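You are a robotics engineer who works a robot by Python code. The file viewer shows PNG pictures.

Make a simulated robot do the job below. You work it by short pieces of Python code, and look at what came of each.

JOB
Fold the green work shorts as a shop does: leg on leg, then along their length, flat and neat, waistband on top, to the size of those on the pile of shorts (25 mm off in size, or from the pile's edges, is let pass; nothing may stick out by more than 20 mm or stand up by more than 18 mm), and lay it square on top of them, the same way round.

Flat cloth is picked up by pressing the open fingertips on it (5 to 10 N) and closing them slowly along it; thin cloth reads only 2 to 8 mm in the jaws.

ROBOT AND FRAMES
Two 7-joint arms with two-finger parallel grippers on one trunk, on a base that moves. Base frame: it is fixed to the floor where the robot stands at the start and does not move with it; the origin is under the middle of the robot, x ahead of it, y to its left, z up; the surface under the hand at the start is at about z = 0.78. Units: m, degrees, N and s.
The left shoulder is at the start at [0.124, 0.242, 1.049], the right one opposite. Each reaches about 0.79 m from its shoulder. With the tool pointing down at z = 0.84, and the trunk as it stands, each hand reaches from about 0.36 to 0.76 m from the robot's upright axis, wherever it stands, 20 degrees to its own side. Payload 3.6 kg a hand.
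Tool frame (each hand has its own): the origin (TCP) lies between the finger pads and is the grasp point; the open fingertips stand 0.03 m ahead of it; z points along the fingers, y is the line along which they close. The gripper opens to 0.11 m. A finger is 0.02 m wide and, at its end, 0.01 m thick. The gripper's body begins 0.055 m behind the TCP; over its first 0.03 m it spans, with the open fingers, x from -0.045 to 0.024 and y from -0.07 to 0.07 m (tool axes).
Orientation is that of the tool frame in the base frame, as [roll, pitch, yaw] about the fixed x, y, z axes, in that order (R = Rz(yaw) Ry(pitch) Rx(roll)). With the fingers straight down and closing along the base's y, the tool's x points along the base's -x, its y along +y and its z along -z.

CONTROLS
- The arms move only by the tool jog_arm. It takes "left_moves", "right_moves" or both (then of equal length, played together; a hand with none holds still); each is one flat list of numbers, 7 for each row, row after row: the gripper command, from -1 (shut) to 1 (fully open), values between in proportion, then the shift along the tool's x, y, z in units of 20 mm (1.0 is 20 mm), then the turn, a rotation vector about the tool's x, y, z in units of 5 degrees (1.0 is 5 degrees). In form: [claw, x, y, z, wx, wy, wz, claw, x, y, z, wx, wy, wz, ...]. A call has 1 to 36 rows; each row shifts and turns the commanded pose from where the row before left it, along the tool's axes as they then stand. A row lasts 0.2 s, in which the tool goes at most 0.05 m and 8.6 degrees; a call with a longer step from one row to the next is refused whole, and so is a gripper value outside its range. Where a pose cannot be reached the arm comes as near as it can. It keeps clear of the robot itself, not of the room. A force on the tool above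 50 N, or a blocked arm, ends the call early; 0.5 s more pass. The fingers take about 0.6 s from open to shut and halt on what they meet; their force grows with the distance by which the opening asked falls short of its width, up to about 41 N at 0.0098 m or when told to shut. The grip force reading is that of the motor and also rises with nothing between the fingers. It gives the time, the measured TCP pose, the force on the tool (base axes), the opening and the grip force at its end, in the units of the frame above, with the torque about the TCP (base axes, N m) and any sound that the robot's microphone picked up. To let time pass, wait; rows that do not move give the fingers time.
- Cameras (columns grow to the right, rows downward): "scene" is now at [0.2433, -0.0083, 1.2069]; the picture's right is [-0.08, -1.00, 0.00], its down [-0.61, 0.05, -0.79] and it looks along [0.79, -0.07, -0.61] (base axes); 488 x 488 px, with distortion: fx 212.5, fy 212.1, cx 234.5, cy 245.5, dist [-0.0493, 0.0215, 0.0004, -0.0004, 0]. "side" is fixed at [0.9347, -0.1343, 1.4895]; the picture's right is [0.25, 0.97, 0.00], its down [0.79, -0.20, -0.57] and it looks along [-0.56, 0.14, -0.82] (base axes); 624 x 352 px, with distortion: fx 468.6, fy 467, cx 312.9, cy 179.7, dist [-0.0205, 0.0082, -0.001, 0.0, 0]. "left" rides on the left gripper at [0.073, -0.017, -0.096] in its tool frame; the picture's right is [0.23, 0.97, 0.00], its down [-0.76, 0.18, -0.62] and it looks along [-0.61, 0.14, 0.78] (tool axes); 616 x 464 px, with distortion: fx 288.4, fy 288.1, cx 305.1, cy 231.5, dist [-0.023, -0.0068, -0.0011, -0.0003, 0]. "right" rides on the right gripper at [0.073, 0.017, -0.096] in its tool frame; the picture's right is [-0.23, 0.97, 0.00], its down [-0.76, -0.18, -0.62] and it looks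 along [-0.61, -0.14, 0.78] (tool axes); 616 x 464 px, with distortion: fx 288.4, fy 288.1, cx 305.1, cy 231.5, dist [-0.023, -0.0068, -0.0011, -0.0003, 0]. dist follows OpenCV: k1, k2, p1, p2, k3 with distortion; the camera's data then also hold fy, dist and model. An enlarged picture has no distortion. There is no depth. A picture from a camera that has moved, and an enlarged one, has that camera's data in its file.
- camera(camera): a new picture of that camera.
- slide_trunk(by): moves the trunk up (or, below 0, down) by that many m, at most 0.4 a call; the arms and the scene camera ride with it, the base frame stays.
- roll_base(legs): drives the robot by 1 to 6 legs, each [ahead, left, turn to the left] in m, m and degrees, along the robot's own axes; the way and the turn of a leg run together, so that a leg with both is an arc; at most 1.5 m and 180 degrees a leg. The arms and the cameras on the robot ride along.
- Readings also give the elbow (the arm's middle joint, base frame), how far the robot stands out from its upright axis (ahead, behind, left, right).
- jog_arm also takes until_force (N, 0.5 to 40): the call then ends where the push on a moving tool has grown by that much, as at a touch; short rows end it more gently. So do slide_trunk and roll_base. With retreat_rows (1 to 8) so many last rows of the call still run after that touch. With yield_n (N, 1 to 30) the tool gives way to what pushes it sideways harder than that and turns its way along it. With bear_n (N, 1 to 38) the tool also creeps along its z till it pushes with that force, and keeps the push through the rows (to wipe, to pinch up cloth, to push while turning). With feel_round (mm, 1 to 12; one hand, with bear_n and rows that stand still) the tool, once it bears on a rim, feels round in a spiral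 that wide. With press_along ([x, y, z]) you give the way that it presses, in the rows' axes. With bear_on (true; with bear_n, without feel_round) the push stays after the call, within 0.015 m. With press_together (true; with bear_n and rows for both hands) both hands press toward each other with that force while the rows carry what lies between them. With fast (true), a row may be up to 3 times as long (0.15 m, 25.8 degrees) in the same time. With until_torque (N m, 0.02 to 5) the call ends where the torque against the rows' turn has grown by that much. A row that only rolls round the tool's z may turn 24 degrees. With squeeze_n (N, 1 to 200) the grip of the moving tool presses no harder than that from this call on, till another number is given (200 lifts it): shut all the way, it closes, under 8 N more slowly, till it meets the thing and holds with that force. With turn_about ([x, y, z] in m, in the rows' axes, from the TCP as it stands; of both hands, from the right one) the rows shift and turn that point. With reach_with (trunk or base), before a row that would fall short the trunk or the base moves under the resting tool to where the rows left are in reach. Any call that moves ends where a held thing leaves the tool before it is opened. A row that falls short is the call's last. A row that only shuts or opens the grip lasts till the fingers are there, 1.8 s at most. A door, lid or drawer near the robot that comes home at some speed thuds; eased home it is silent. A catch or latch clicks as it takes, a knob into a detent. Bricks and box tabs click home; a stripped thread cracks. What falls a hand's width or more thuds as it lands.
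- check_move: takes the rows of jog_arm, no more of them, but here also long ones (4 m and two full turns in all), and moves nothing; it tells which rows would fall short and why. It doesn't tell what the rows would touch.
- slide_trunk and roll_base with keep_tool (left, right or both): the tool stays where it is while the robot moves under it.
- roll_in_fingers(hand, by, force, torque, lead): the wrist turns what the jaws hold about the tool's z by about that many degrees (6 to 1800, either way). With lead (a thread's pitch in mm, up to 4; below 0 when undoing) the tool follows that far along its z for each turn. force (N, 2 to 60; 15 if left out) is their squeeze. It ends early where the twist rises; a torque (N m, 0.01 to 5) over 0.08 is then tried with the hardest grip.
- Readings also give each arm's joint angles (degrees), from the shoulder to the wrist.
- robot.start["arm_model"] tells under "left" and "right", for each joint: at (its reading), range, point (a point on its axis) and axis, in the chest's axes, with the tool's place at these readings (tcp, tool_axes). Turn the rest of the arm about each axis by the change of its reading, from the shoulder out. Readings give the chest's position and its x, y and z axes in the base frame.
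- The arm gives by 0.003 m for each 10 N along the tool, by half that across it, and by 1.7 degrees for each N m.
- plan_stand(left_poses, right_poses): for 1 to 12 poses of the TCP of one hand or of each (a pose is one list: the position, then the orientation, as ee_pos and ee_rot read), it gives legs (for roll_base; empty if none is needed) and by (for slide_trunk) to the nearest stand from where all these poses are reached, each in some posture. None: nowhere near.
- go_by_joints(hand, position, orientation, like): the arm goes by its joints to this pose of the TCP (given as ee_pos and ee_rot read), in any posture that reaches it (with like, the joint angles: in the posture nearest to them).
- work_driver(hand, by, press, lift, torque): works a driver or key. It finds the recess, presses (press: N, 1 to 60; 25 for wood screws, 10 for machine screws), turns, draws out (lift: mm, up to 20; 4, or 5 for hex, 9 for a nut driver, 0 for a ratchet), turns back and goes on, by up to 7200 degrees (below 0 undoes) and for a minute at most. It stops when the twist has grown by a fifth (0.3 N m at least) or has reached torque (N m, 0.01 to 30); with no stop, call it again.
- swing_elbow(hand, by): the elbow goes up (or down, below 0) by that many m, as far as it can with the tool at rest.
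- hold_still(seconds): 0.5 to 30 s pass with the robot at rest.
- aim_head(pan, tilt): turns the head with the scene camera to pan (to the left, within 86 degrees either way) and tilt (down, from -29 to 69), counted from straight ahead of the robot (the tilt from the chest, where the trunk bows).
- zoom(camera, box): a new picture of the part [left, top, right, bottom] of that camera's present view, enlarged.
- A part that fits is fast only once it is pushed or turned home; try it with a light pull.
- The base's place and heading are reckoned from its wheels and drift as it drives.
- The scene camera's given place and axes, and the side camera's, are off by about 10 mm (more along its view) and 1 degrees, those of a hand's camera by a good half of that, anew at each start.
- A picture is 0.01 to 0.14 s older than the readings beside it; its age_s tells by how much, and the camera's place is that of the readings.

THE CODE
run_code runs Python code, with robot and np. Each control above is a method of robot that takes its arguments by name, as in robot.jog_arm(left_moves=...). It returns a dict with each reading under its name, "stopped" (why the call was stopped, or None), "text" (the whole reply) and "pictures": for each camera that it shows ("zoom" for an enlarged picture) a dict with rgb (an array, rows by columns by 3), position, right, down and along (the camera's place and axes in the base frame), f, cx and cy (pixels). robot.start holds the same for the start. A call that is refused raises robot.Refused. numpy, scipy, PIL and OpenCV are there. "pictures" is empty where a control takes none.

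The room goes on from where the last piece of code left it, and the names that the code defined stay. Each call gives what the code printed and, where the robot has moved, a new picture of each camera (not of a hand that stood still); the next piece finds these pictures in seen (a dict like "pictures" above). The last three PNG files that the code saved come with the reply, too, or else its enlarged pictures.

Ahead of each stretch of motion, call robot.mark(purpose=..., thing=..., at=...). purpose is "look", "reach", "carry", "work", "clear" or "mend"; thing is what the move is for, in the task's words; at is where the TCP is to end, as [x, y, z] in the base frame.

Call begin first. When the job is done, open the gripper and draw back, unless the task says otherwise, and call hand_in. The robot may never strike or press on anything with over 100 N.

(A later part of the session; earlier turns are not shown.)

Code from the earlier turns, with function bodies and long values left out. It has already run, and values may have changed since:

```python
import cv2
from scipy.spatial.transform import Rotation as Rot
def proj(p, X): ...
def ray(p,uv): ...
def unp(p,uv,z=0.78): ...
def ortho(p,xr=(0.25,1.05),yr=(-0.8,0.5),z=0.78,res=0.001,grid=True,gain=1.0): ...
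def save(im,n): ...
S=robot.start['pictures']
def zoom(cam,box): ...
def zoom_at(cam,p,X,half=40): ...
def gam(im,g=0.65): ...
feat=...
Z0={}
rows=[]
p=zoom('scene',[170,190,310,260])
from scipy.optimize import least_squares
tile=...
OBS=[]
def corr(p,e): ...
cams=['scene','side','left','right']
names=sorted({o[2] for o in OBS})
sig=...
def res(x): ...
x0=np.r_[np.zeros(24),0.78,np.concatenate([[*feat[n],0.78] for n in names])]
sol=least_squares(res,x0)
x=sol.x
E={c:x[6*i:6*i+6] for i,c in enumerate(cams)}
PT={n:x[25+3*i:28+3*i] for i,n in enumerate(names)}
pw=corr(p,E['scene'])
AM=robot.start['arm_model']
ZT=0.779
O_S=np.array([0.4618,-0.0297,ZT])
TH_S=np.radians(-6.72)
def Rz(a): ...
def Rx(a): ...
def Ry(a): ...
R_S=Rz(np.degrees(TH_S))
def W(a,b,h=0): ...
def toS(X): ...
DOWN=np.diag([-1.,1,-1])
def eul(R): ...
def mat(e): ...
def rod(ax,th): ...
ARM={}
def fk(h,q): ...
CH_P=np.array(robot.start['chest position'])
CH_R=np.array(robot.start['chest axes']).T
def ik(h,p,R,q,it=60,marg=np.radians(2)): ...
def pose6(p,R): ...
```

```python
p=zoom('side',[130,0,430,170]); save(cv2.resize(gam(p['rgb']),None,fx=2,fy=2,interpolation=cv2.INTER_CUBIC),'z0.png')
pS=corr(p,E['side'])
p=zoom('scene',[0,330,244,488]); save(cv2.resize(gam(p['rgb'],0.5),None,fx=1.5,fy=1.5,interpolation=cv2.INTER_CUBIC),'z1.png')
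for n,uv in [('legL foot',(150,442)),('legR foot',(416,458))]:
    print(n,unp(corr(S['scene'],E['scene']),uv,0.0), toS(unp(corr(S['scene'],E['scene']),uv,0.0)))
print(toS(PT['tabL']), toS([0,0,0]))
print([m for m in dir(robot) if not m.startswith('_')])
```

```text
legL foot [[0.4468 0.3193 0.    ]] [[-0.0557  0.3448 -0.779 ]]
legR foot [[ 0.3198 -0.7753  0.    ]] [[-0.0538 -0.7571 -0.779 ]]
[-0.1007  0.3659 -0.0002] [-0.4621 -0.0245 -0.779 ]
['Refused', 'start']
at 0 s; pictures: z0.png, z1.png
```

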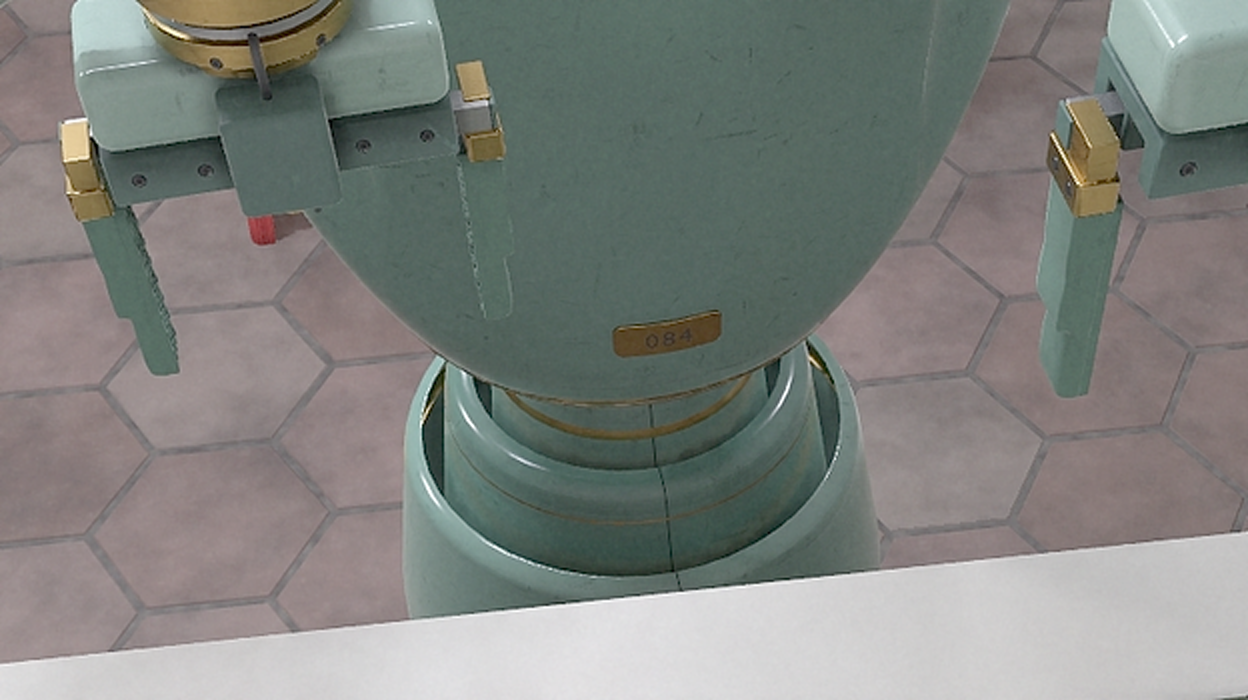

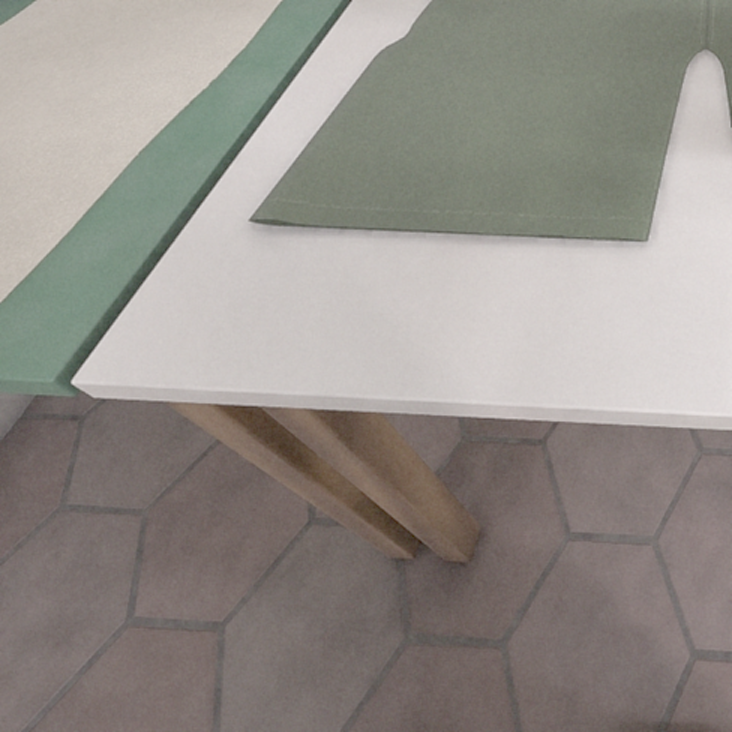

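```python
from scipy.spatial.transform import Slerp
ST=dict(robot.start)
def upd(r):
    for k,v in r.items():
        if k not in('pictures','text','stopped'): ST[k]=v
    return r
def cur(h): return np.array(ST[h+'_ee_pos'],float),mat(ST[h+'_ee_rot'])
def rows_from(p0,R0,poses,grips):
    out=[]; p,R=p0,R0
    if np.isscalar(grips): grips=[grips]*len(poses)
    for (q,Q),g in zip(poses,grips):
        d=R.T@(q-p)/0.02; w=Rot.from_matrix(R.T@Q).as_rotvec(degrees=True)/5
        out+=[float(g),*[round(float(v),5) for v in d],*[round(float(v),5) for v in w]]; p,R=q,Q
    return out
def g_of(op): return float(np.clip(op/0.055-1,-1,1))
def standT(a,b,hd):  # stand in shorts frame, heading relative to shorts
    P=W(a,b); P[2]=0; return P,R_S@Rz(hd)
def nowT():
    x,y,hd=ST['robot x, y, heading']; return np.array([x,y,0.]),Rz(hd)
def asif(pose,stand):
    P,Rb=stand; P0,R0=nowT(); p,R=pose
    return P0+R0@Rb.T@(p-P),R0@Rb.T@R
def tool(yaw=0,out=0,side=0):
    # out: fingers lean towards +a ; side: fingers lean towards +b
    return R_S@Rx(side)@Ry(-out)@Rz(yaw)@DOWN
def fold_poses(a0,b0,hd,trav,out,tiltN=-30,tiltF=-30):
    s1=standT(a0,b0,hd); s2=standT(a0,b0+trav,hd)
    N=[(W(.025,-.30,.10),tool()),(W(.025,-.30,.03),tool()),(W(.025,-.25,.14),tool()),(W(.025,-trav/2,.23),tool(side=tiltN/3))]
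    F=[(W(.455,-.18,.10),tool(out=out)),(W(.455,-.18,.03),tool(out=out)),(W(.455,-.17,.08),tool(out=out)),(W(.455,-trav/2,.125),tool(out=out,side=tiltF/3))]
    N2=[(W(.025,.24,.14),tool(side=tiltN*.7)),(W(.025,.30,.04),tool(side=tiltN)),(W(.025,.34,.12),tool(side=tiltN))]
    F2=[(W(.455,.165,.08),tool(out=out,side=tiltF*.7)),(W(.455,.18,.04),tool(out=out,side=tiltF)),(W(.455,.21,.12),tool(out=out,side=tiltF))]
    return [asif(p,s1) for p in N]+[asif(p,s2) for p in N2],[asif(p,s1) for p in F]+[asif(p,s2) for p in F2]
def chk(L,Rr):
    kw={}
    if L: kw['left_moves']=rows_from(*cur('left'),L,1)
    if Rr: kw['right_moves']=rows_from(*cur('right'),Rr,1)
    try: return robot.check_move(**kw)
    except robot.Refused as e: return {'text':'REFUSED '+str(e)}
print(tool(side=-30)[:,2],tool(out=20)[:,2])
N,F=fold_poses(-0.33,-0.36,40,0.30,20); r=chk(N,F); print(r)
N,F=fold_poses(-0.36,0.10,-40,0.30,25); r=chk(F,N); print(r['text'])
```

```text
[-0.0585 -0.4966 -0.866 ] [ 0.3397 -0.04   -0.9397]
{'stopped': None, 'text': 'right hand would fall short: row 5, 6, 7 (row 5: joint 7 at its end (1 is at the shoulder); short by 0.02 m and 5.0 degrees; no clear posture reaches the last pose from here; it does with the base 0.1 m ahead and 0.0 to the left and the trunk moved by -0.15; with reach_with the robot looks for a place from which the rows are in reach)', 'right hand would fall short': 'row 5, 6, 7 (row 5: joint 7 at its end (1 is at the shoulder); short by 0.02 m and 5.0 degrees; no clear posture reaches the last pose from here; it does with the base 0.1 m ahead and 0.0 to the left and the trunk moved by -0.15; with reach_with the robot looks for a place from which the rows are in reach)', 'pictures': {}}
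left hand would fall short: row 1, 2, 3 (row 1: the arm is stretched; short by 0.028 m and 3.0 degrees; another posture of the arm reaches the last pose; with reach_with the robot looks for a place from which the rows are in reach)
right hand would fall short: row 1, 2, 3, 6, 7 (row 1: joint 7 at its end (1 is at the shoulder); short by 0.028 m and 5.0 degrees; no clear posture reaches the last pose from here; it does with the base 0.0 m ahead and 0.1 to the left and the trunk moved by 0.15; with reach_with the robot looks for a place from which the rows are in reach)
at 0 s; pictures: scene, side
```

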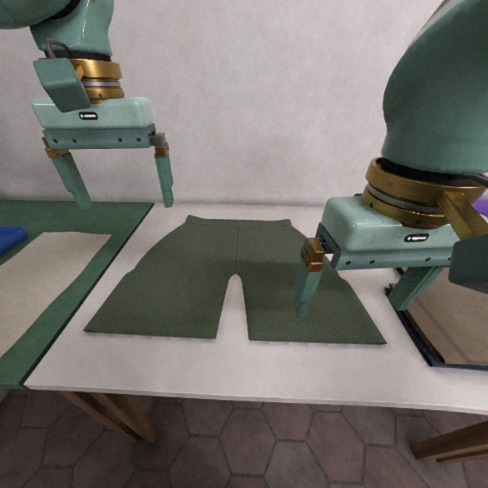

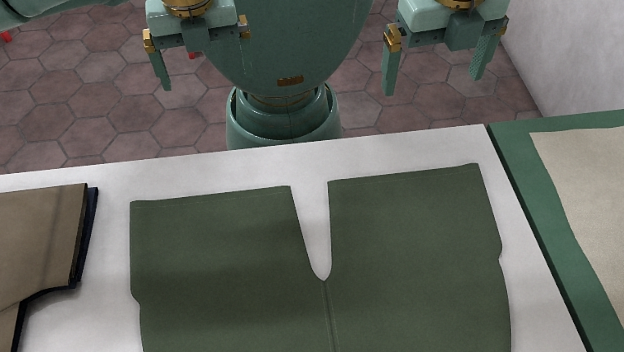

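```python
CHP_R=np.array([0.1051-0.0024,0.0,1.0542]); CHR_R=CH_R.copy()   # chest in the robot's own frame
def to_chest(pose,stand,dz=0):
    P,Rb=stand; p,R=pose
    p=Rb.T@(p-P); R=Rb.T@R
    return CHR_R.T@(p-CHP_R-[0,0,dz]),CHR_R.T@R
def geo(h,q):
    p,R,axs,pts=fk(h,q)
    return dict(sh=pts[1],el=pts[3],wr=pts[5],tcp=p,R=R)
def spheres(h,q):
    g=geo(h,q); C=[];r=[]
    for t in [.5,.75,1]: C.append(g['sh']+t*(g['el']-g['sh'])); r.append(.06)
    for t in [.25,.5,.75,1]: C.append(g['el']+t*(g['wr']-g['el'])); r.append(.055)
    for v,rr in [((0,0,-.13),.045),((0,.04,-.08),.04),((0,-.04,-.08),.04),((.08,0,-.1),.03),((0,0,0),.02)]:
        C.append(g['tcp']+g['R']@np.array(v)); r.append(rr)
    return np.array(C),np.array(r)
def body_clear(C,r):
    d=(C-[0,0,-0.08]); ax=np.array([.135,.17,.30]); k=np.linalg.norm(d/ax,axis=1)
    c1=(1-1/k)*np.linalg.norm(d,axis=1)-r
    c2=np.linalg.norm(C-[0.0,0,0.2],axis=1)-0.11-r
    return np.minimum(c1,c2)
def table_clear(C,r,dz=0): return ((C@CHR_R.T+CHP_R)[:7,2]+dz-ZT-r[:7]).min()
rng=np.random.default_rng(0)
def sols(h,pc,Rc,n=40):
    A=ARM[h]; out=[]
    for i in range(n):
        q=rng.uniform(A['rng'][:,0],A['rng'][:,1]); q[:4]=A['q0'][:4]+rng.normal(0,.6,4); q=np.clip(q,A['rng'][:,0]+.05,A['rng'][:,1]-.05)
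        q,e=ik(h,pc,Rc,q,it=40)
        if e<1e-3: out.append(q)
    return out
def margin(h,q): A=ARM[h]; return np.degrees(np.minimum(q-A['rng'][:,0],A['rng'][:,1]-q))
def show(h,pose,stand,dz=0,n=40):
    pc,Rc=to_chest(pose,stand,dz); ss=sols(h,pc,Rc,n)
    for br in(1,-1):
        b=[q for q in ss if np.sign(q[5])==br and table_clear(*spheres(h,q),dz)>0.02]
        if not b: print('   ',h,br,'none'); continue
        q=max(b,key=lambda q:min(margin(h,q).min(),200*body_clear(*spheres(h,q)).min()+10))
        print('   ',h,br,np.degrees(q).round(),'marg',margin(h,q).min().round(),'body',body_clear(*spheres(h,q)).min().round(3),'elbow z',(CHR_R@geo(h,q)['el']+CHP_R)[2].round(2)+dz)
import time; t0=time.time()
for nm,hn,hf,s1,s2 in [('headleft','left','right',standT(-.33,-.36,40),standT(-.33,-.02,40)),('headright','right','left',standT(-.33,0.05,-40),standT(-.36,.42,-40))]:
    print(nm)
    print(' near start'); show(hn,(W(.025,-.30,.03),tool()),s1)
    print(' near top'); show(hn,(W(.025,-.17,.23),tool(side=-10)),s1)
    print(' near end'); show(hn,(W(.025,.30,.04),tool(side=-30)),s2)
    print(' far start'); show(hf,(W(.455,-.18,.03),tool(out=20)),s1)
    print(' far end'); show(hf,(W(.455,.18,.04),tool(out=20,side=-30)),s2)
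print(time.time()-t0)
```

```text
headleft
 near start
    left 1 none
    left -1 none
 near top
    left 1 [ 132.    3.  -88.   96.  -89.   99. -158.] marg 14.0 body 0.089 elbow z 1.18
    left -1 [ 115.    0.  -71.   96.  149. -123.  102.] marg 15.0 body 0.086 elbow z 1.1
 near end
    left 1 [  68.   14.  -48.   95. -149.  133.  158.] marg 14.0 body 0.1 elbow z 0.87
    left -1 [ 89.  25. -78.  95. 130. -98.  57.] marg 34.0 body 0.125 elbow z 0.96
 far start
    right 1 [ 107.   35. -105.   57. -124.   82. -137.] marg 35.0 body 0.144 elbow z 1.04
    right -1 [105.  36. -99.  57. 100. -85.  90.] marg 48.0 body 0.145 elbow z 1.03
 far end
    right 1 none
    right -1 none
headright
 near start
    right 1 [ 129.   10. -126.  100.  -89.   66. -161.] marg 11.0 body 0.106 elbow z 1.15
    right -1 [ 105.   19.  -97.  100.  118. -100.   72.] marg 42.0 body 0.121 elbow z 1.04
 near top
    right 1 [ 138.   -2.  -92.   95. -102.  114. -163.] marg 9.0 body 0.07 elbow z 1.21
    right -1 [ 133.   -1.  -88.   95.  152. -121.   98.] marg 12.0 body 0.074 elbow z 1.19
 near end
    right 1 none
    right -1 none
 far start
    left 1 [ 109.   22. -115.   41. -109.   77. -140.] marg 32.0 body 0.127 elbow z 1.05
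    left -1 [102.  24. -95.  41. 100. -86.  86.] marg 39.0 body 0.127 elbow z 1.02
 far end
    left 1 [ 104.   36. -102.   50.  -95.   49. -135.] marg 37.0 body 0.145 elbow z 1.03
    left -1 [ 105.   36. -103.   50.  112.  -49.   71.] marg 44.0 body 0.145 elbow z 1.03
3.071866989135742
at 0 s; pictures: none, as the robot has not moved
```

```python
def best(h,pose,stand,br,n=10,dz=0):
    pc,Rc=to_chest(pose,stand,dz); A=ARM[h]; bq=None; bs=-99
    sh=A['pt'][1]; wr=pc-0.19*Rc[:,2]
    if np.linalg.norm(wr-sh)>0.62: return -99,None
    for i in range(n):
        q=np.radians([rng.uniform(60,150),rng.uniform(0,60),rng.uniform(-120,-50),rng.uniform(50,110),-115*br,100*br,(-135 if br>0 else 85)])
        if abs(Rc[0,0])>0.3 and Rc[0,0]>0: q[6]=np.radians(45 if br>0 else -95)
        q,e=ik(h,pc,Rc,q,it=25)
        if e>1e-3 or np.sign(q[5])!=br: continue
        C,r=spheres(h,q)
        if table_clear(C,r,dz)<0.03: continue
        s=min(margin(h,q).min(),np.degrees(q[3])-22,400*body_clear(C,r).min()-10)
        if s>bs: bs,bq=s,q
    return bs,bq
def table(h,pose,br,b0s,hds,a0=-.33):
    print('   hd\\b0',' '.join(f'{b:5.2f}' for b in b0s))
    for hd in hds:
        print(f'   {hd:5d}',' '.join((lambda s: '    .' if s<-50 else f'{s:5.0f}')(best(h,pose,standT(a0,b,hd),br,n=6)[0]) for b in b0s))
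t0=time.time()
b0s=np.arange(-.55,-.2,.05)
print('HEADLEFT near start'); table('left',(W(.025,-.30,.03),tool()),-1,b0s,[10,25,40,55])
print('far start'); table('right',(W(.455,-.18,.03),tool(out=20)),1,b0s,[10,25,40,55])
b0s=np.arange(-.1,.3,.05)
print('near end'); table('left',(W(.025,.30,.04),tool(side=-25)),-1,b0s,[10,25,40,55])
print('far end'); table('right',(W(.455,.18,.04),tool(out=20,side=-25)),1,b0s,[10,25,40,55])
print(time.time()-t0)
```

```text
HEADLEFT near start
   hd\b0 -0.55 -0.50 -0.45 -0.40 -0.35 -0.30 -0.25
      10     9    10    13    14     9     7     9
      25    24    26    21    14     9     7     .
      40    29    23    15     7     .     .     .
      55    10     4     .     .     .     .     .
far start
   hd\b0 -0.55 -0.50 -0.45 -0.40 -0.35 -0.30 -0.25
      10     .     .     .     .     .     .     .
      25     .     .     .     .     .    16    26
      40     .     .     .    23    34    35    37
      55     .    20    37    32    29    32    33
near end
   hd\b0 -0.10 -0.05  0.00  0.05  0.10  0.15  0.20  0.25
      10    26    19    14    11     9     9    11    13
      25    32    33    28    25    24    25    20    13
      40    33    36    37    37    32    27    20    12
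      55    24    24    21    18    13     8     .     .
far end
   hd\b0 -0.10 -0.05  0.00  0.05  0.10  0.15  0.20  0.25
      10     .     .     .     .     .     .     .     .
      25     .     .     .     .     .    16    19    20
      40     .     .     2    21    23    20    23    22
      55     .    21    23    23    22    19    12    11
1.4477341175079346
at 0 s; pictures: none, as the robot has not moved
```

```python
b0s=np.arange(-.2,.2,.05)
print('HEADRIGHT near start'); table('right',(W(.025,-.30,.03),tool()),1,b0s,[-10,-25,-40,-55])
print('far start'); table('left',(W(.455,-.18,.03),tool(out=20)),-1,b0s,[-10,-25,-40,-55])
b0s=np.arange(.25,.65,.05)
print('near end'); table('right',(W(.025,.30,.04),tool(side=-25)),1,b0s,[-10,-25,-40,-55],a0=-.37)
print('far end'); table('left',(W(.455,.18,.04),tool(out=20,side=-25)),-1,b0s,[-10,-25,-40,-55],a0=-.37)
```

```text
HEADRIGHT near start
   hd\b0 -0.20 -0.15 -0.10 -0.05 -0.00  0.05  0.10  0.15
     -10    14    13    10     9     9    12     4     .
     -25    14    21    26    24    19    17     9     2
     -40     7    15    22    21    16     9     2     .
     -55     .     .     3     8     2     .     .     .
far start
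   hd\b0 -0.20 -0.15 -0.10 -0.05 -0.00  0.05  0.10  0.15
     -10     7     .     .     .     .     .     .     .
     -25    45    38    28    11     .     .     .     .
     -40    58    57    53    45    35    19     .     .
     -55    51    53    56    59    55    46    34    15
near end
   hd\b0  0.25  0.30  0.35  0.40  0.45  0.50  0.55  0.60
     -10     .     7    16    24    29    24    20    18
     -25     .     .     .     7    16    24    29    25
     -40     .     .     .     .     .     4    12    16
     -55     .     .     .     .     .     .     .     .
far end
   hd\b0  0.25  0.30  0.35  0.40  0.45  0.50  0.55  0.60
     -10     .     .     .     .     .     .     .     .
     -25    24    11     .     .     .     .     .     .
     -40    48    43    35    25     4     .     .     .
     -55    57    56    52    46    38    26     2     .
at 0 s; pictures: none, as the robot has not moved
```

```python
b0s=np.arange(-.50,-.3,.025)
print('near start'); table('left',(W(.035,-.295,.03),tool()),-1,b0s,[35,40,45,50],a0=-.325)
print('far start'); table('right',(W(.447,-.175,.03),tool(out=27)),1,b0s,[35,40,45,50],a0=-.325)
print('far mid'); table('right',(W(.447,-.14,.125),tool(out=27)),1,b0s,[35,40,45,50],a0=-.325)
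b0s=np.arange(-.15,.1,.025)
print('near end'); table('left',(W(.035,.29,.04),tool(side=-25)),-1,b0s,[35,40,45,50],a0=-.325)
print('far end'); table('right',(W(.447,.17,.04),tool(out=27,side=-15)),1,b0s,[35,40,45,50],a0=-.325)
print('far end2'); table('right',(W(.447,.20,.09),tool(out=27,side=-15)),1,b0s,[35,40,45,50],a0=-.325)
```

```text
near start
   hd\b0 -0.50 -0.47 -0.45 -0.42 -0.40 -0.37 -0.35 -0.32
      35    29    26    22    18    13     9     5     .
      40    23    20    16    12     8     4     .     .
      45    17    13     9     6     .     .     .     .
      50    10     7     3     .     .     .     .     .
far start
   hd\b0 -0.50 -0.47 -0.45 -0.42 -0.40 -0.37 -0.35 -0.32
      35     .     .     .    12    24    31    35    31
      40     .    -4    17    28    35    33    31    32
      45     4    20    30    36    32    30    32    28
      50    22    32    35    34    30    31    24    27
far mid
   hd\b0 -0.50 -0.47 -0.45 -0.42 -0.40 -0.37 -0.35 -0.32
      35     .     .     .     .    10    23    32    37
      40     .     .     .    15    26    30    37    33
      45     .    -2    18    29    37    35    35    27
      50     4    20    31    32    32    32    29    31
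near end
   hd\b0 -0.15 -0.12 -0.10 -0.08 -0.05 -0.03 -0.00  0.02  0.05  0.07
      35    30    32    33    35    37    38    40    39    38    37
      40    31    33    34    36    37    38    37    37    35    33
      45    33    32    33    34    34    34    33    32    29    28
      50    29    29    30    29    29    28    27    25    23    21
far end
   hd\b0 -0.15 -0.12 -0.10 -0.08 -0.05 -0.03 -0.00  0.02  0.05  0.07
      35     .     .     .     .     2    19    29    30    26    25
      40     .     .     .     9    23    28    31    30    25    28
      45     .     .    13    25    31    28    25    23    18    24
      50   -11    16    27    30    27    28    25    26    25    19
far end2
   hd\b0 -0.15 -0.12 -0.10 -0.08 -0.05 -0.03 -0.00  0.02  0.05  0.07
      35     .     .     .     .     .     3    19    27    27    31
      40     .     .     .     .     9    23    29    29    30    29
      45     .     .     .    13    26    30    30    26    24    26
      50     .   -11    16    28    29    22    23    24    23    22
at 0 s; pictures: none, as the robot has not moved
```

```python
def plan1(a0=-.325,b0=-.42,hd=42,out=25,ride=.26,keep=.11):
    s1=standT(a0,b0,hd); s15=standT(a0,b0+keep,hd); s2=standT(a0,b0+keep+ride,hd)
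    N=[(s1,W(.035,-.295,.09),tool()),(s1,W(.035,-.295,.03),tool()),(s1,W(.035,-.275,.03),tool()),(s1,W(.035,-.25,.12),tool()),(s1,W(.035,-.185,.21),tool(side=-10)),
       (s15,W(.035,-.185+keep,.21),tool(side=-10)),(s2,W(.035,.25,.12),tool(side=-20)),(s2,W(.035,.28,.04),tool(side=-25)),(s2,W(.035,.33,.12),tool(side=-25))]
    F=[(s1,W(.44,-.175,.09),tool(out=out)),(s1,W(.44,-.175,.03),tool(out=out)),(s1,W(.44,-.155,.03),tool(out=out)),(s1,W(.44,-.15,.08),tool(out=out)),(s1,W(.44,-.13,.12),tool(out=out,side=-5)),
       (s15,W(.44,-.13,.12),tool(out=out,side=-5)),(s2,W(.44,.15,.08),tool(out=out,side=-12)),(s2,W(.44,.165,.04),tool(out=out,side=-20)),(s2,W(.44,.20,.10),tool(out=out,side=-20))]
    return [asif((p,R),s) for s,p,R in N],[asif((p,R),s) for s,p,R in F]
for b0,hd in [(-.42,42),(-.40,40),(-.41,38)]:
    N,F=plan1(b0=b0,hd=hd); print(b0,hd,chk(N,F)['text'])
```

```text
-0.42 42 every row is in reach
-0.4 40 every row is in reach
-0.41 38 every row is in reach
at 0 s; pictures: scene, side
```

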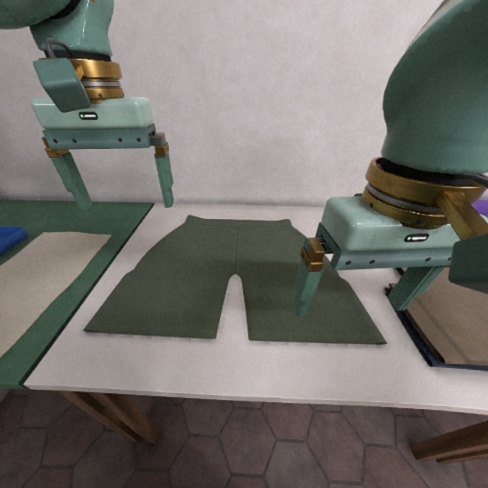

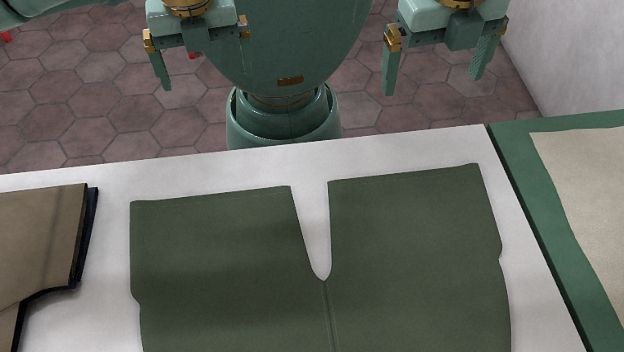

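```python
def leg_to(stand):
    P0,R0=nowT(); P,Rb=stand
    d=(R0.T@(P-P0))[:2]; th=np.radians(eul(R0.T@Rb)[2])
    if abs(th)>1e-4:
        V=np.array([[np.sin(th),-(1-np.cos(th))],[1-np.cos(th),np.sin(th)]])/th; d=np.linalg.solve(V,d)
    return [round(float(d[0]),4),round(float(d[1]),4),round(float(np.degrees(th)),2)]
s1=standT(-.325,-.41,41); leg=leg_to(s1); print(leg,s1[0],eul(s1[1]))
robot.mark(purpose='reach',thing='green work shorts, right side edge',at=[float(v) for v in W(.035,-.295,.03)])
r=upd(robot.roll_base(legs=[leg])); print(r['text'])
```

```text
[-0.0333, -0.411, 34.08] [ 0.0911 -0.3989  0.    ] [ 0.    0.   34.28]
t: 2.8
left_ee_pos: [0.4447, 0.0165, 1.0845]
left_ee_rot: [179.8, 0.1, -144.4]
left_force: [0.1, 0.1, 0.0]
left_wrist_torque: [0.0, 0.01, 0.0]
left_opening: 0.11
left_gripper_force: 0.1
left_joint angles: [140.1, 26.6, -95.7, 86.5, 163.6, -126.3, 105.9]
left_elbow: [0.1812, 0.1129, 1.206]
right_ee_pos: [0.487, -0.3044, 1.0251]
right_ee_rot: [179.8, 0.0, -145.0]
right_force: [0.1, 0.3, -0.1]
right_wrist_torque: [-0.02, 0.02, 0.0]
right_opening: 0.11
right_gripper_force: 0.1
right_joint angles: [128.4, 44.9, -76.6, 129.0, -104.4, 126.5, -135.2]
right_elbow: [0.6241, -0.5501, 1.144]
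trunk travel left (down, up): [-0.168, 0.595]
robot x, y, heading: [0.0854, -0.3917, 35.3]
stands out: [0.58, 0.27, 0.42, 0.51]
chest position: [0.1724, -0.3291, 1.0543]
chest axes: [[0.779, 0.5553, -0.2912], [-0.5806, 0.8142, -0.0005], [0.2368, 0.1695, 0.9567]]
head pan, tilt: [-4.8, 37.9]
at 3 s; pictures: scene, right, left, side
```

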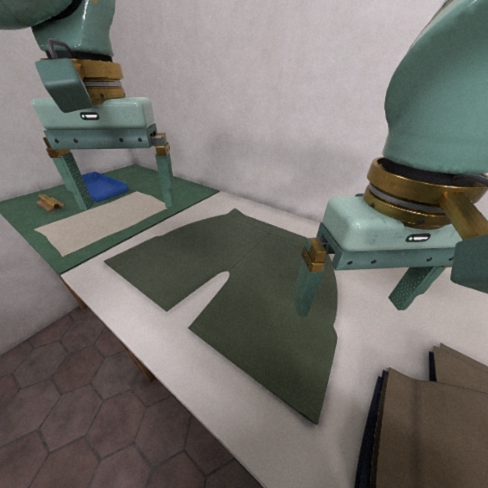

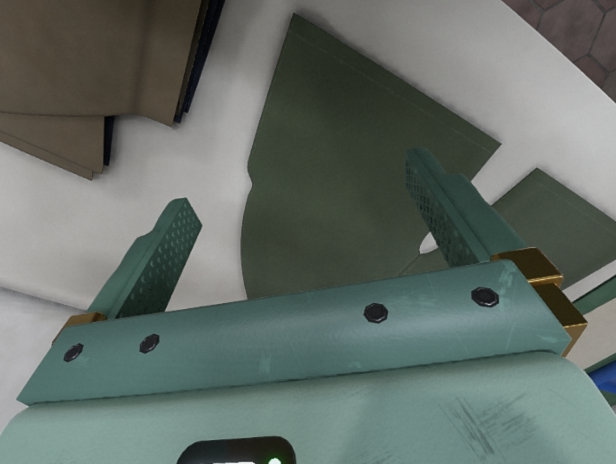

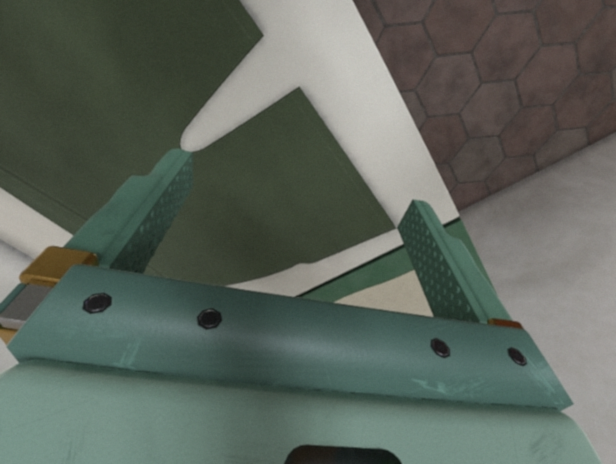

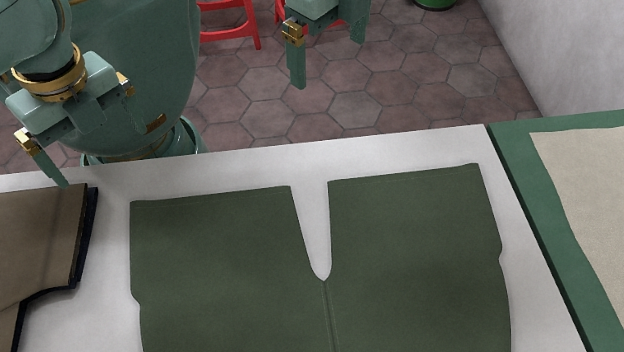

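```python
# world (true) <- reckoned :  X_true = DR @ X_reck + Dt
DR=np.eye(3); Dt=np.zeros(3)
def truecam(cam,p,E_=None,D=None):
    q=corr(p,(E_ or E)[cam])
    if cam!='side':
        R_,t_=D if D is not None else (DR,Dt)
        q['position']=R_@q['position']+t_
        for k in('right','down','along'): q[k]=R_@q[k]
    return q
def camS(q):
    q=dict(q); q['position']=toS(q['position'])
    for k in('right','down','along'): q[k]=R_S.T@q[k]
    return q
def oS(cam,p,ar=(-.15,.6),br=(-.8,.4),h=0.004,res=0.001,grid=True,g=0.7):
    return gam(ortho(camS(truecam(cam,p)),ar,br,z=h,res=res,grid=grid),g)
def snap(cam): return robot.camera(camera=cam)['pictures'][cam]
def tiles_at(spec,half=0.04,res=0.0004,zoomhalf=40):
    # spec: list of (cam,name,(a,b,h)); returns image, dict of zoom pictures
    out=[];Z={};full={}
    for cam,n,P in spec:
        if cam not in full: full[cam]=snap(cam)
        q=truecam(cam,full[cam]); X=W(*P); N=int(round(2*half/res))
        uv,zz=proj(q,X); H,Wd=q['rgb'].shape[:2]
        if zz>0 and -20<uv[0]<Wd+20 and -20<uv[1]<H+20:
            zh=int(np.clip(1.5*half*q['f']/zz,zoomhalf,min(H,Wd)*0.45))
            p=zoom_at(cam,q,X,zh); Z[cam,n]=(p,P,half,res,(DR.copy(),Dt.copy()),dict(E))
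            t=oS(cam,p,(P[0]-half,P[0]+half),(P[1]-half,P[1]+half),P[2],res,False,0.6)[:N,:N]
        else: t=np.zeros((N,N,3),'uint8')
        t=np.ascontiguousarray(t)
        for k in range(0,N,int(round(0.01/res))):
            cv2.line(t,(k,0),(k,6),(255,0,0),1); cv2.line(t,(0,k),(6,k),(255,0,0),1)
        cv2.drawMarker(t,(N//2,N//2),(255,0,0),cv2.MARKER_CROSS,10,1)
        cv2.putText(t,cam+' '+n,(10,N-10),0,0.45,(255,0,0),1); out.append(t)
    per=max(1,1000//N)
    while len(out)%per: out.append(np.zeros_like(out[0]))
    return np.vstack([np.hstack(out[i:i+per]) for i in range(0,len(out),per)]),Z
PS={n:toS(PT[n]) for n in PT}; print(PS)
spec=[(c,n,PS[n]) for c in['scene','left','right'] for n in['hemLO','hemLI','crotch','hemRI','hemRO']]+[('scene','tabL',PS['tabL']),('left','tabL',PS['tabL']),('scene','beige1',PS['beige1'])]
im,Z1=tiles_at(spec); save(im,'t1.png')
P1={c:snap(c) for c in cams}
save(np.vstack([oS('scene',P1['scene']),oS('right',P1['right'])]),'t2.png')
```

```text
{'beige1': array([-0.0648,  0.4479,  0.0003]), 'crotch': array([0.1904, 0.0001, 0.0027]), 'hemLI': array([-0.0001,  0.0343,  0.0028]), 'hemLO': array([0.0001, 0.3193, 0.0059]), 'hemRI': array([ 0.    , -0.034 ,  0.0025]), 'hemRO': array([ 0.0001, -0.3195,  0.0056]), 'tabL': array([-0.1007,  0.3659, -0.0002])}
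at 3 s; pictures: t1.png, t2.png
```

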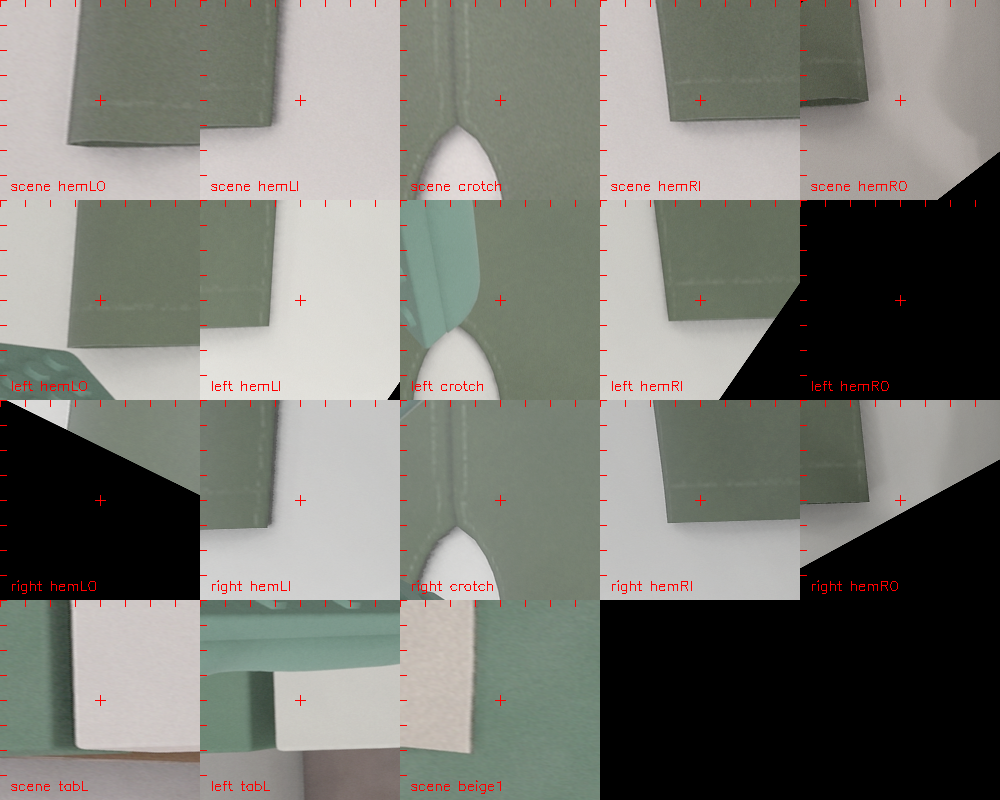

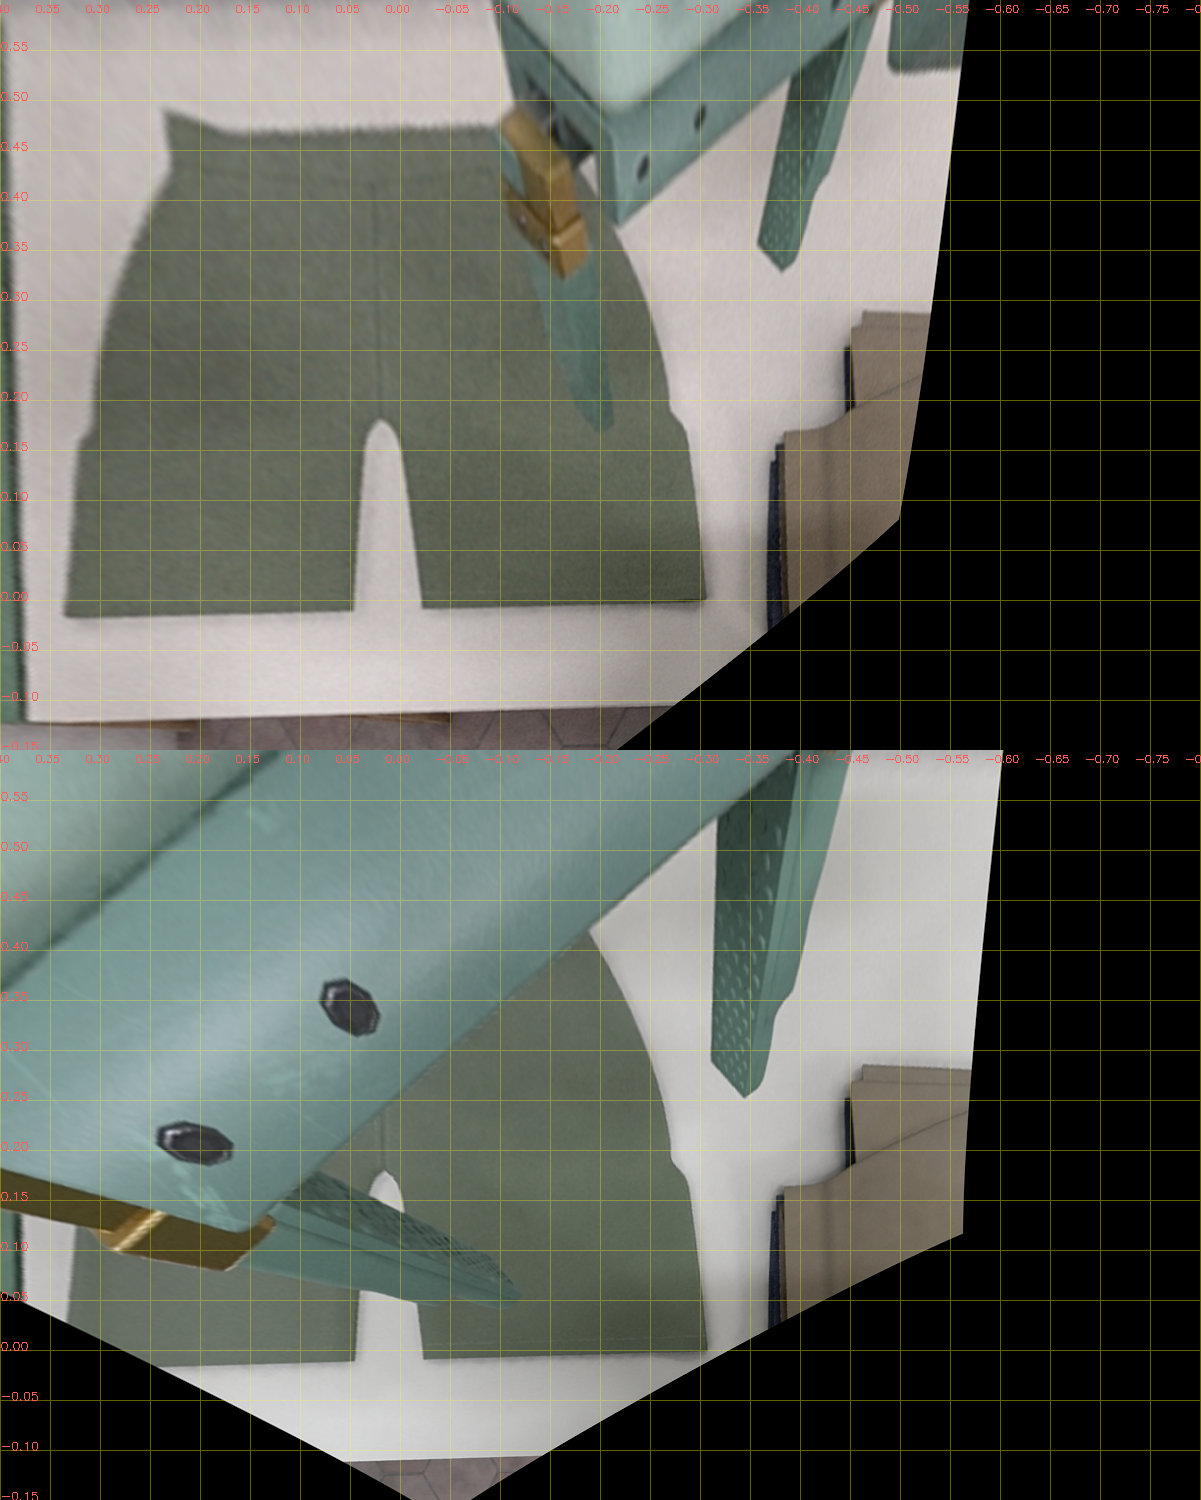

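```python
OB=[(c,p,n,uv,0) for c,p,n,uv in OBS]
def add_tile_obs(Z,d,k):
    for (cam,n),(u,v) in d.items():
        p,P,half,res_,D,E_=Z[cam,n]
        X=W(P[0]+half-v*res_,P[1]+half-u*res_,P[2])
        OB.append((cam,p,n,proj(truecam(cam,p,E_,D),X)[0],k))
add_tile_obs(Z1,{('scene','hemLO'):(67,144),('scene','hemLI'):(71,126),('scene','crotch'):(58,125),('scene','hemRI'):(71,121),('scene','hemRO'):(68,100),('scene','tabL'):(75,148),('scene','beige1'):(71,153),
('left','hemLO'):(68,147),('left','hemLI'):(69,126),('left','hemRI'):(69,121),('left','tabL'):(76,151),
('right','hemLI'):(68,127),('right','crotch'):(58,126),('right','hemRI'):(68,122),('right','hemRO'):(69,101)},1)
HPRI={'tabL':(0,.0005),'beige1':(0,.05),'hemLO':(.004,.0015),'hemRO':(.004,.0015),'hemLI':(.003,.0015),'hemRI':(.003,.0015),'crotch':(.003,.0015)}
DK={0:np.zeros(3)}
def D_of(d): return Rz(np.degrees(d[2])),np.array([d[0],d[1],0])
def run_ba(verbose=True):
    global E,PT,DK,ZTfit
    nm=sorted({o[2] for o in OB}); ks=sorted({o[4] for o in OB}-{0})
    for n in nm:
        if n not in PT:
            c,p,_,uv,k=[o for o in OB if o[2]==n][0]
            PT[n]=unp(truecam(c,p,E,D_of(DK.get(k,np.zeros(3)))),uv,ZT+HPRI.get(n,(.02,.1))[0])[0]
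    def un(x):
        E_={c:x[6*i:6*i+6] for i,c in enumerate(cams)}; o=25
        P={n:x[o+3*i:o+3+3*i] for i,n in enumerate(nm)}; o+=3*len(nm)
        D={k:x[o+3*i:o+3+3*i] for i,k in enumerate(ks)}; D[0]=np.zeros(3)
        return E_,x[24],P,D
    def res(x):
        E_,zt,P,D=un(x); DD={k:D_of(D[k]) for k in D}
        r=[E_[c]/sig[c] for c in cams]+[[(zt-ZPRI[0])/ZPRI[1]]]
        r.append([(P[n][2]-zt-HPRI.get(n,(.02,.1))[0])/HPRI.get(n,(.02,.1))[1] for n in nm])
        for c,p,n,uv,k in OB:
            u,z=proj(truecam(c,p,E_,DD[k]),P[n]); r.append((u-uv)*z/p['f']/0.0008)
        return np.concatenate(r)
    x0=np.r_[np.concatenate([E[c] for c in cams]),ZT,np.concatenate([PT[n] for n in nm]),np.concatenate([DK.get(k,DK[max(DK)]) for k in ks])]
    s=least_squares(res,x0,loss='soft_l1',f_scale=2); E,ZTfit,P,DK=un(s.x); PT.update(P)
    if verbose:
        print('cost',s.cost,'zt',ZTfit)
        for c in cams: print(c,E[c][:3],np.degrees(E[c][3:]))
        for n in nm: print(n,toS(PT[n]))
        for k in ks: print(k,DK[k][:2],np.degrees(DK[k][2]))
ZPRI=(0.78,0.005)
run_ba(); DR,Dt=D_of(DK[1])
def zsave(cam,box,name,f=2,g=0.6):
    p=zoom(cam,box); save(cv2.resize(gam(p['rgb'],g),None,fx=f,fy=f,interpolation=cv2.INTER_CUBIC),name); return p
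pz1=zsave('scene',[340,330,488,478],'z0.png'); pz2=zsave('right',[0,0,260,196],'z1.png'); pz3=zsave('side',[0,240,130,352],'z2.png')
```

```text
cost 5.855915091768016 zt 0.7788660803148296
scene [ 0.0051  0.0072 -0.0024] [ 0.0967 -0.0392 -0.6425]
side [-0.0035  0.0008  0.0041] [-0.1656 -0.3469 -0.1119]
left [-0.0013  0.0024 -0.0042] [0.0516 0.0047 0.2233]
right [ 0.0047  0.0007 -0.0013] [-0.1023  0.1828  0.0803]
beige1 [-0.0657  0.4489  0.0006]
crotch [0.1897 0.0006 0.0017]
hemLI [-0.0007  0.0347  0.0022]
hemLO [-0.0008  0.3202  0.006 ]
hemRI [-0.0005 -0.0337  0.002 ]
hemRO [ 0.0001 -0.3189  0.0056]
tabL [-0.1019  0.3669 -0.0002]
1 [ 0.009  -0.0001] -1.6177572664291417
at 3 s; pictures: z0.png, z1.png, z2.png
```

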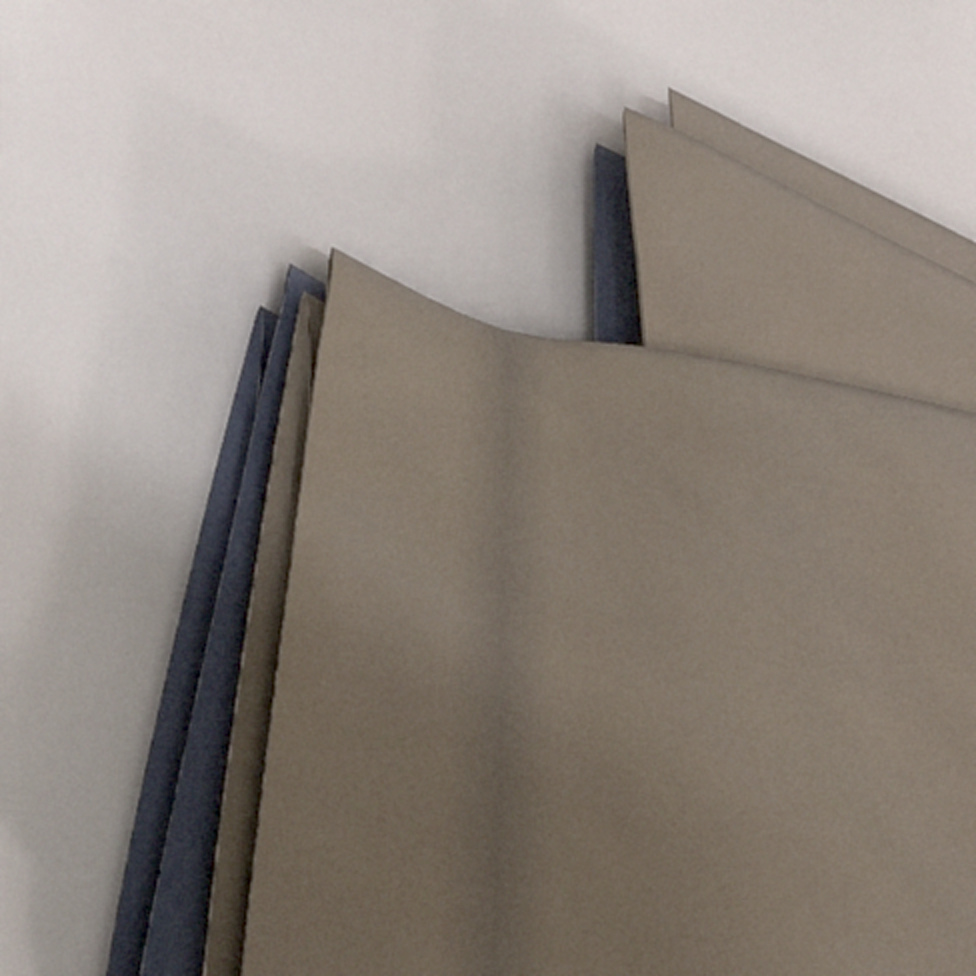

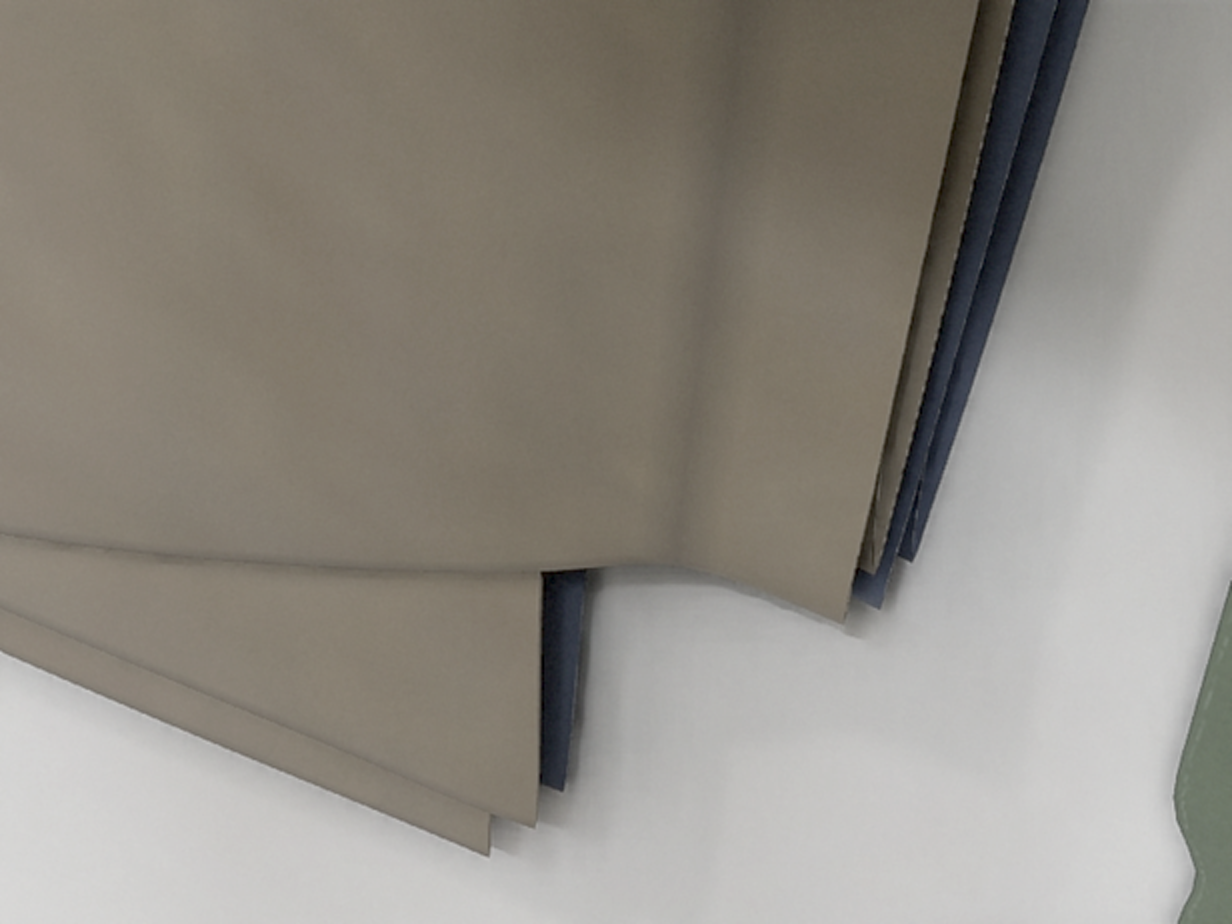

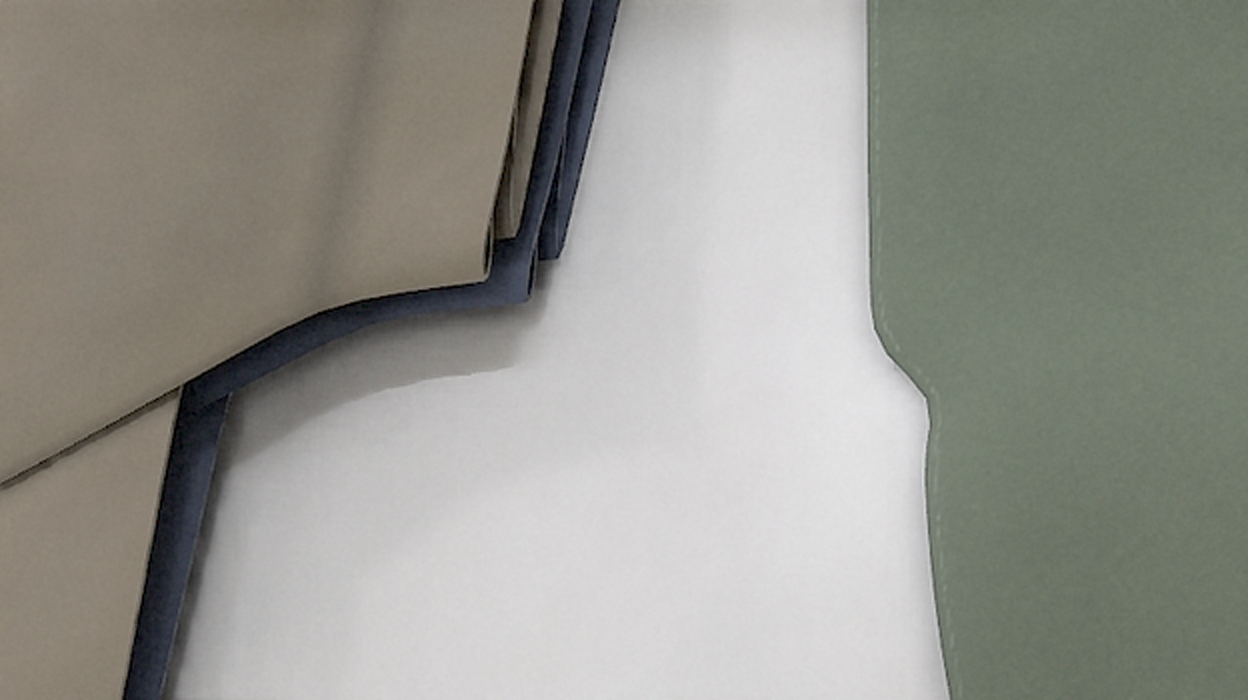

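```python
for n,s_,r_,d_ in [('tanWF',(333,248),(846,623),(486,279)),('tanH1',(625,108),(536,827),None),('tanH2',(669,88),(490,856),None),('navyWF',(290,264),(882,609),(530,300)),('navyWF2',(260,307),(913,562),(560,258)),('navyH',(596,144),(564,792),None)]:
    OB.append(('scene',pz1,n,np.array(s_)/2-.25,1)); OB.append(('right',pz2,n,np.array(r_)/2-.25,1))
    if d_: OB.append(('side',pz3,n,np.array(d_)/2-.25,1))
run_ba(); DR,Dt=D_of(DK[1])
D0=(np.eye(3),np.zeros(3))
def oSD(cam,p,D,ar,br,h,res=0.0007,g=.6): return gam(ortho(camS(truecam(cam,p,E,D)),ar,br,z=h,res=res),g)
ar=(-.12,.32); br=(-.78,-.33); h=0.03
save(np.vstack([np.hstack([oSD('right',S['right'],D0,ar,br,h),oSD('side',S['side'],D0,ar,br,h)]),np.hstack([oSD('scene',S['scene'],D0,ar,br,h),oSD('right',P1['right'],(DR,Dt),ar,br,h)])]),'t1.png')
```

```text
cost 6.433398391668047 zt 0.7785781682985246
scene [ 0.0052  0.0074 -0.0019] [ 0.0946 -0.0547 -0.6251]
side [-0.0035 -0.0003  0.0037] [-0.2611 -0.3551 -0.1037]
left [-0.0014  0.0023 -0.0039] [ 0.0515 -0.0029  0.2376]
right [ 0.0048  0.0011 -0.0012] [-0.0548  0.1577  0.0582]
beige1 [-0.0655  0.449   0.0003]
crotch [0.1898 0.0005 0.0014]
hemLI [-0.0005  0.0347  0.0019]
hemLO [-0.0006  0.3202  0.0057]
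hemRI [-0.0004 -0.0337  0.0017]
hemRO [ 0.0002 -0.319   0.0053]
navyH [ 0.2507 -0.4632  0.0023]
navyWF [ 0.1529 -0.3904  0.0061]
navyWF2 [ 0.1395 -0.387   0.0003]
tabL [-0.1016  0.367  -0.0005]
tanH1 [ 0.2519 -0.4614  0.0208]
tanH2 [ 0.2695 -0.4735  0.0189]
tanWF [ 0.1532 -0.3944  0.0221]
1 [ 0.009  -0.0002] -1.6142590270903356
at 3 s; pictures: t1.png
```

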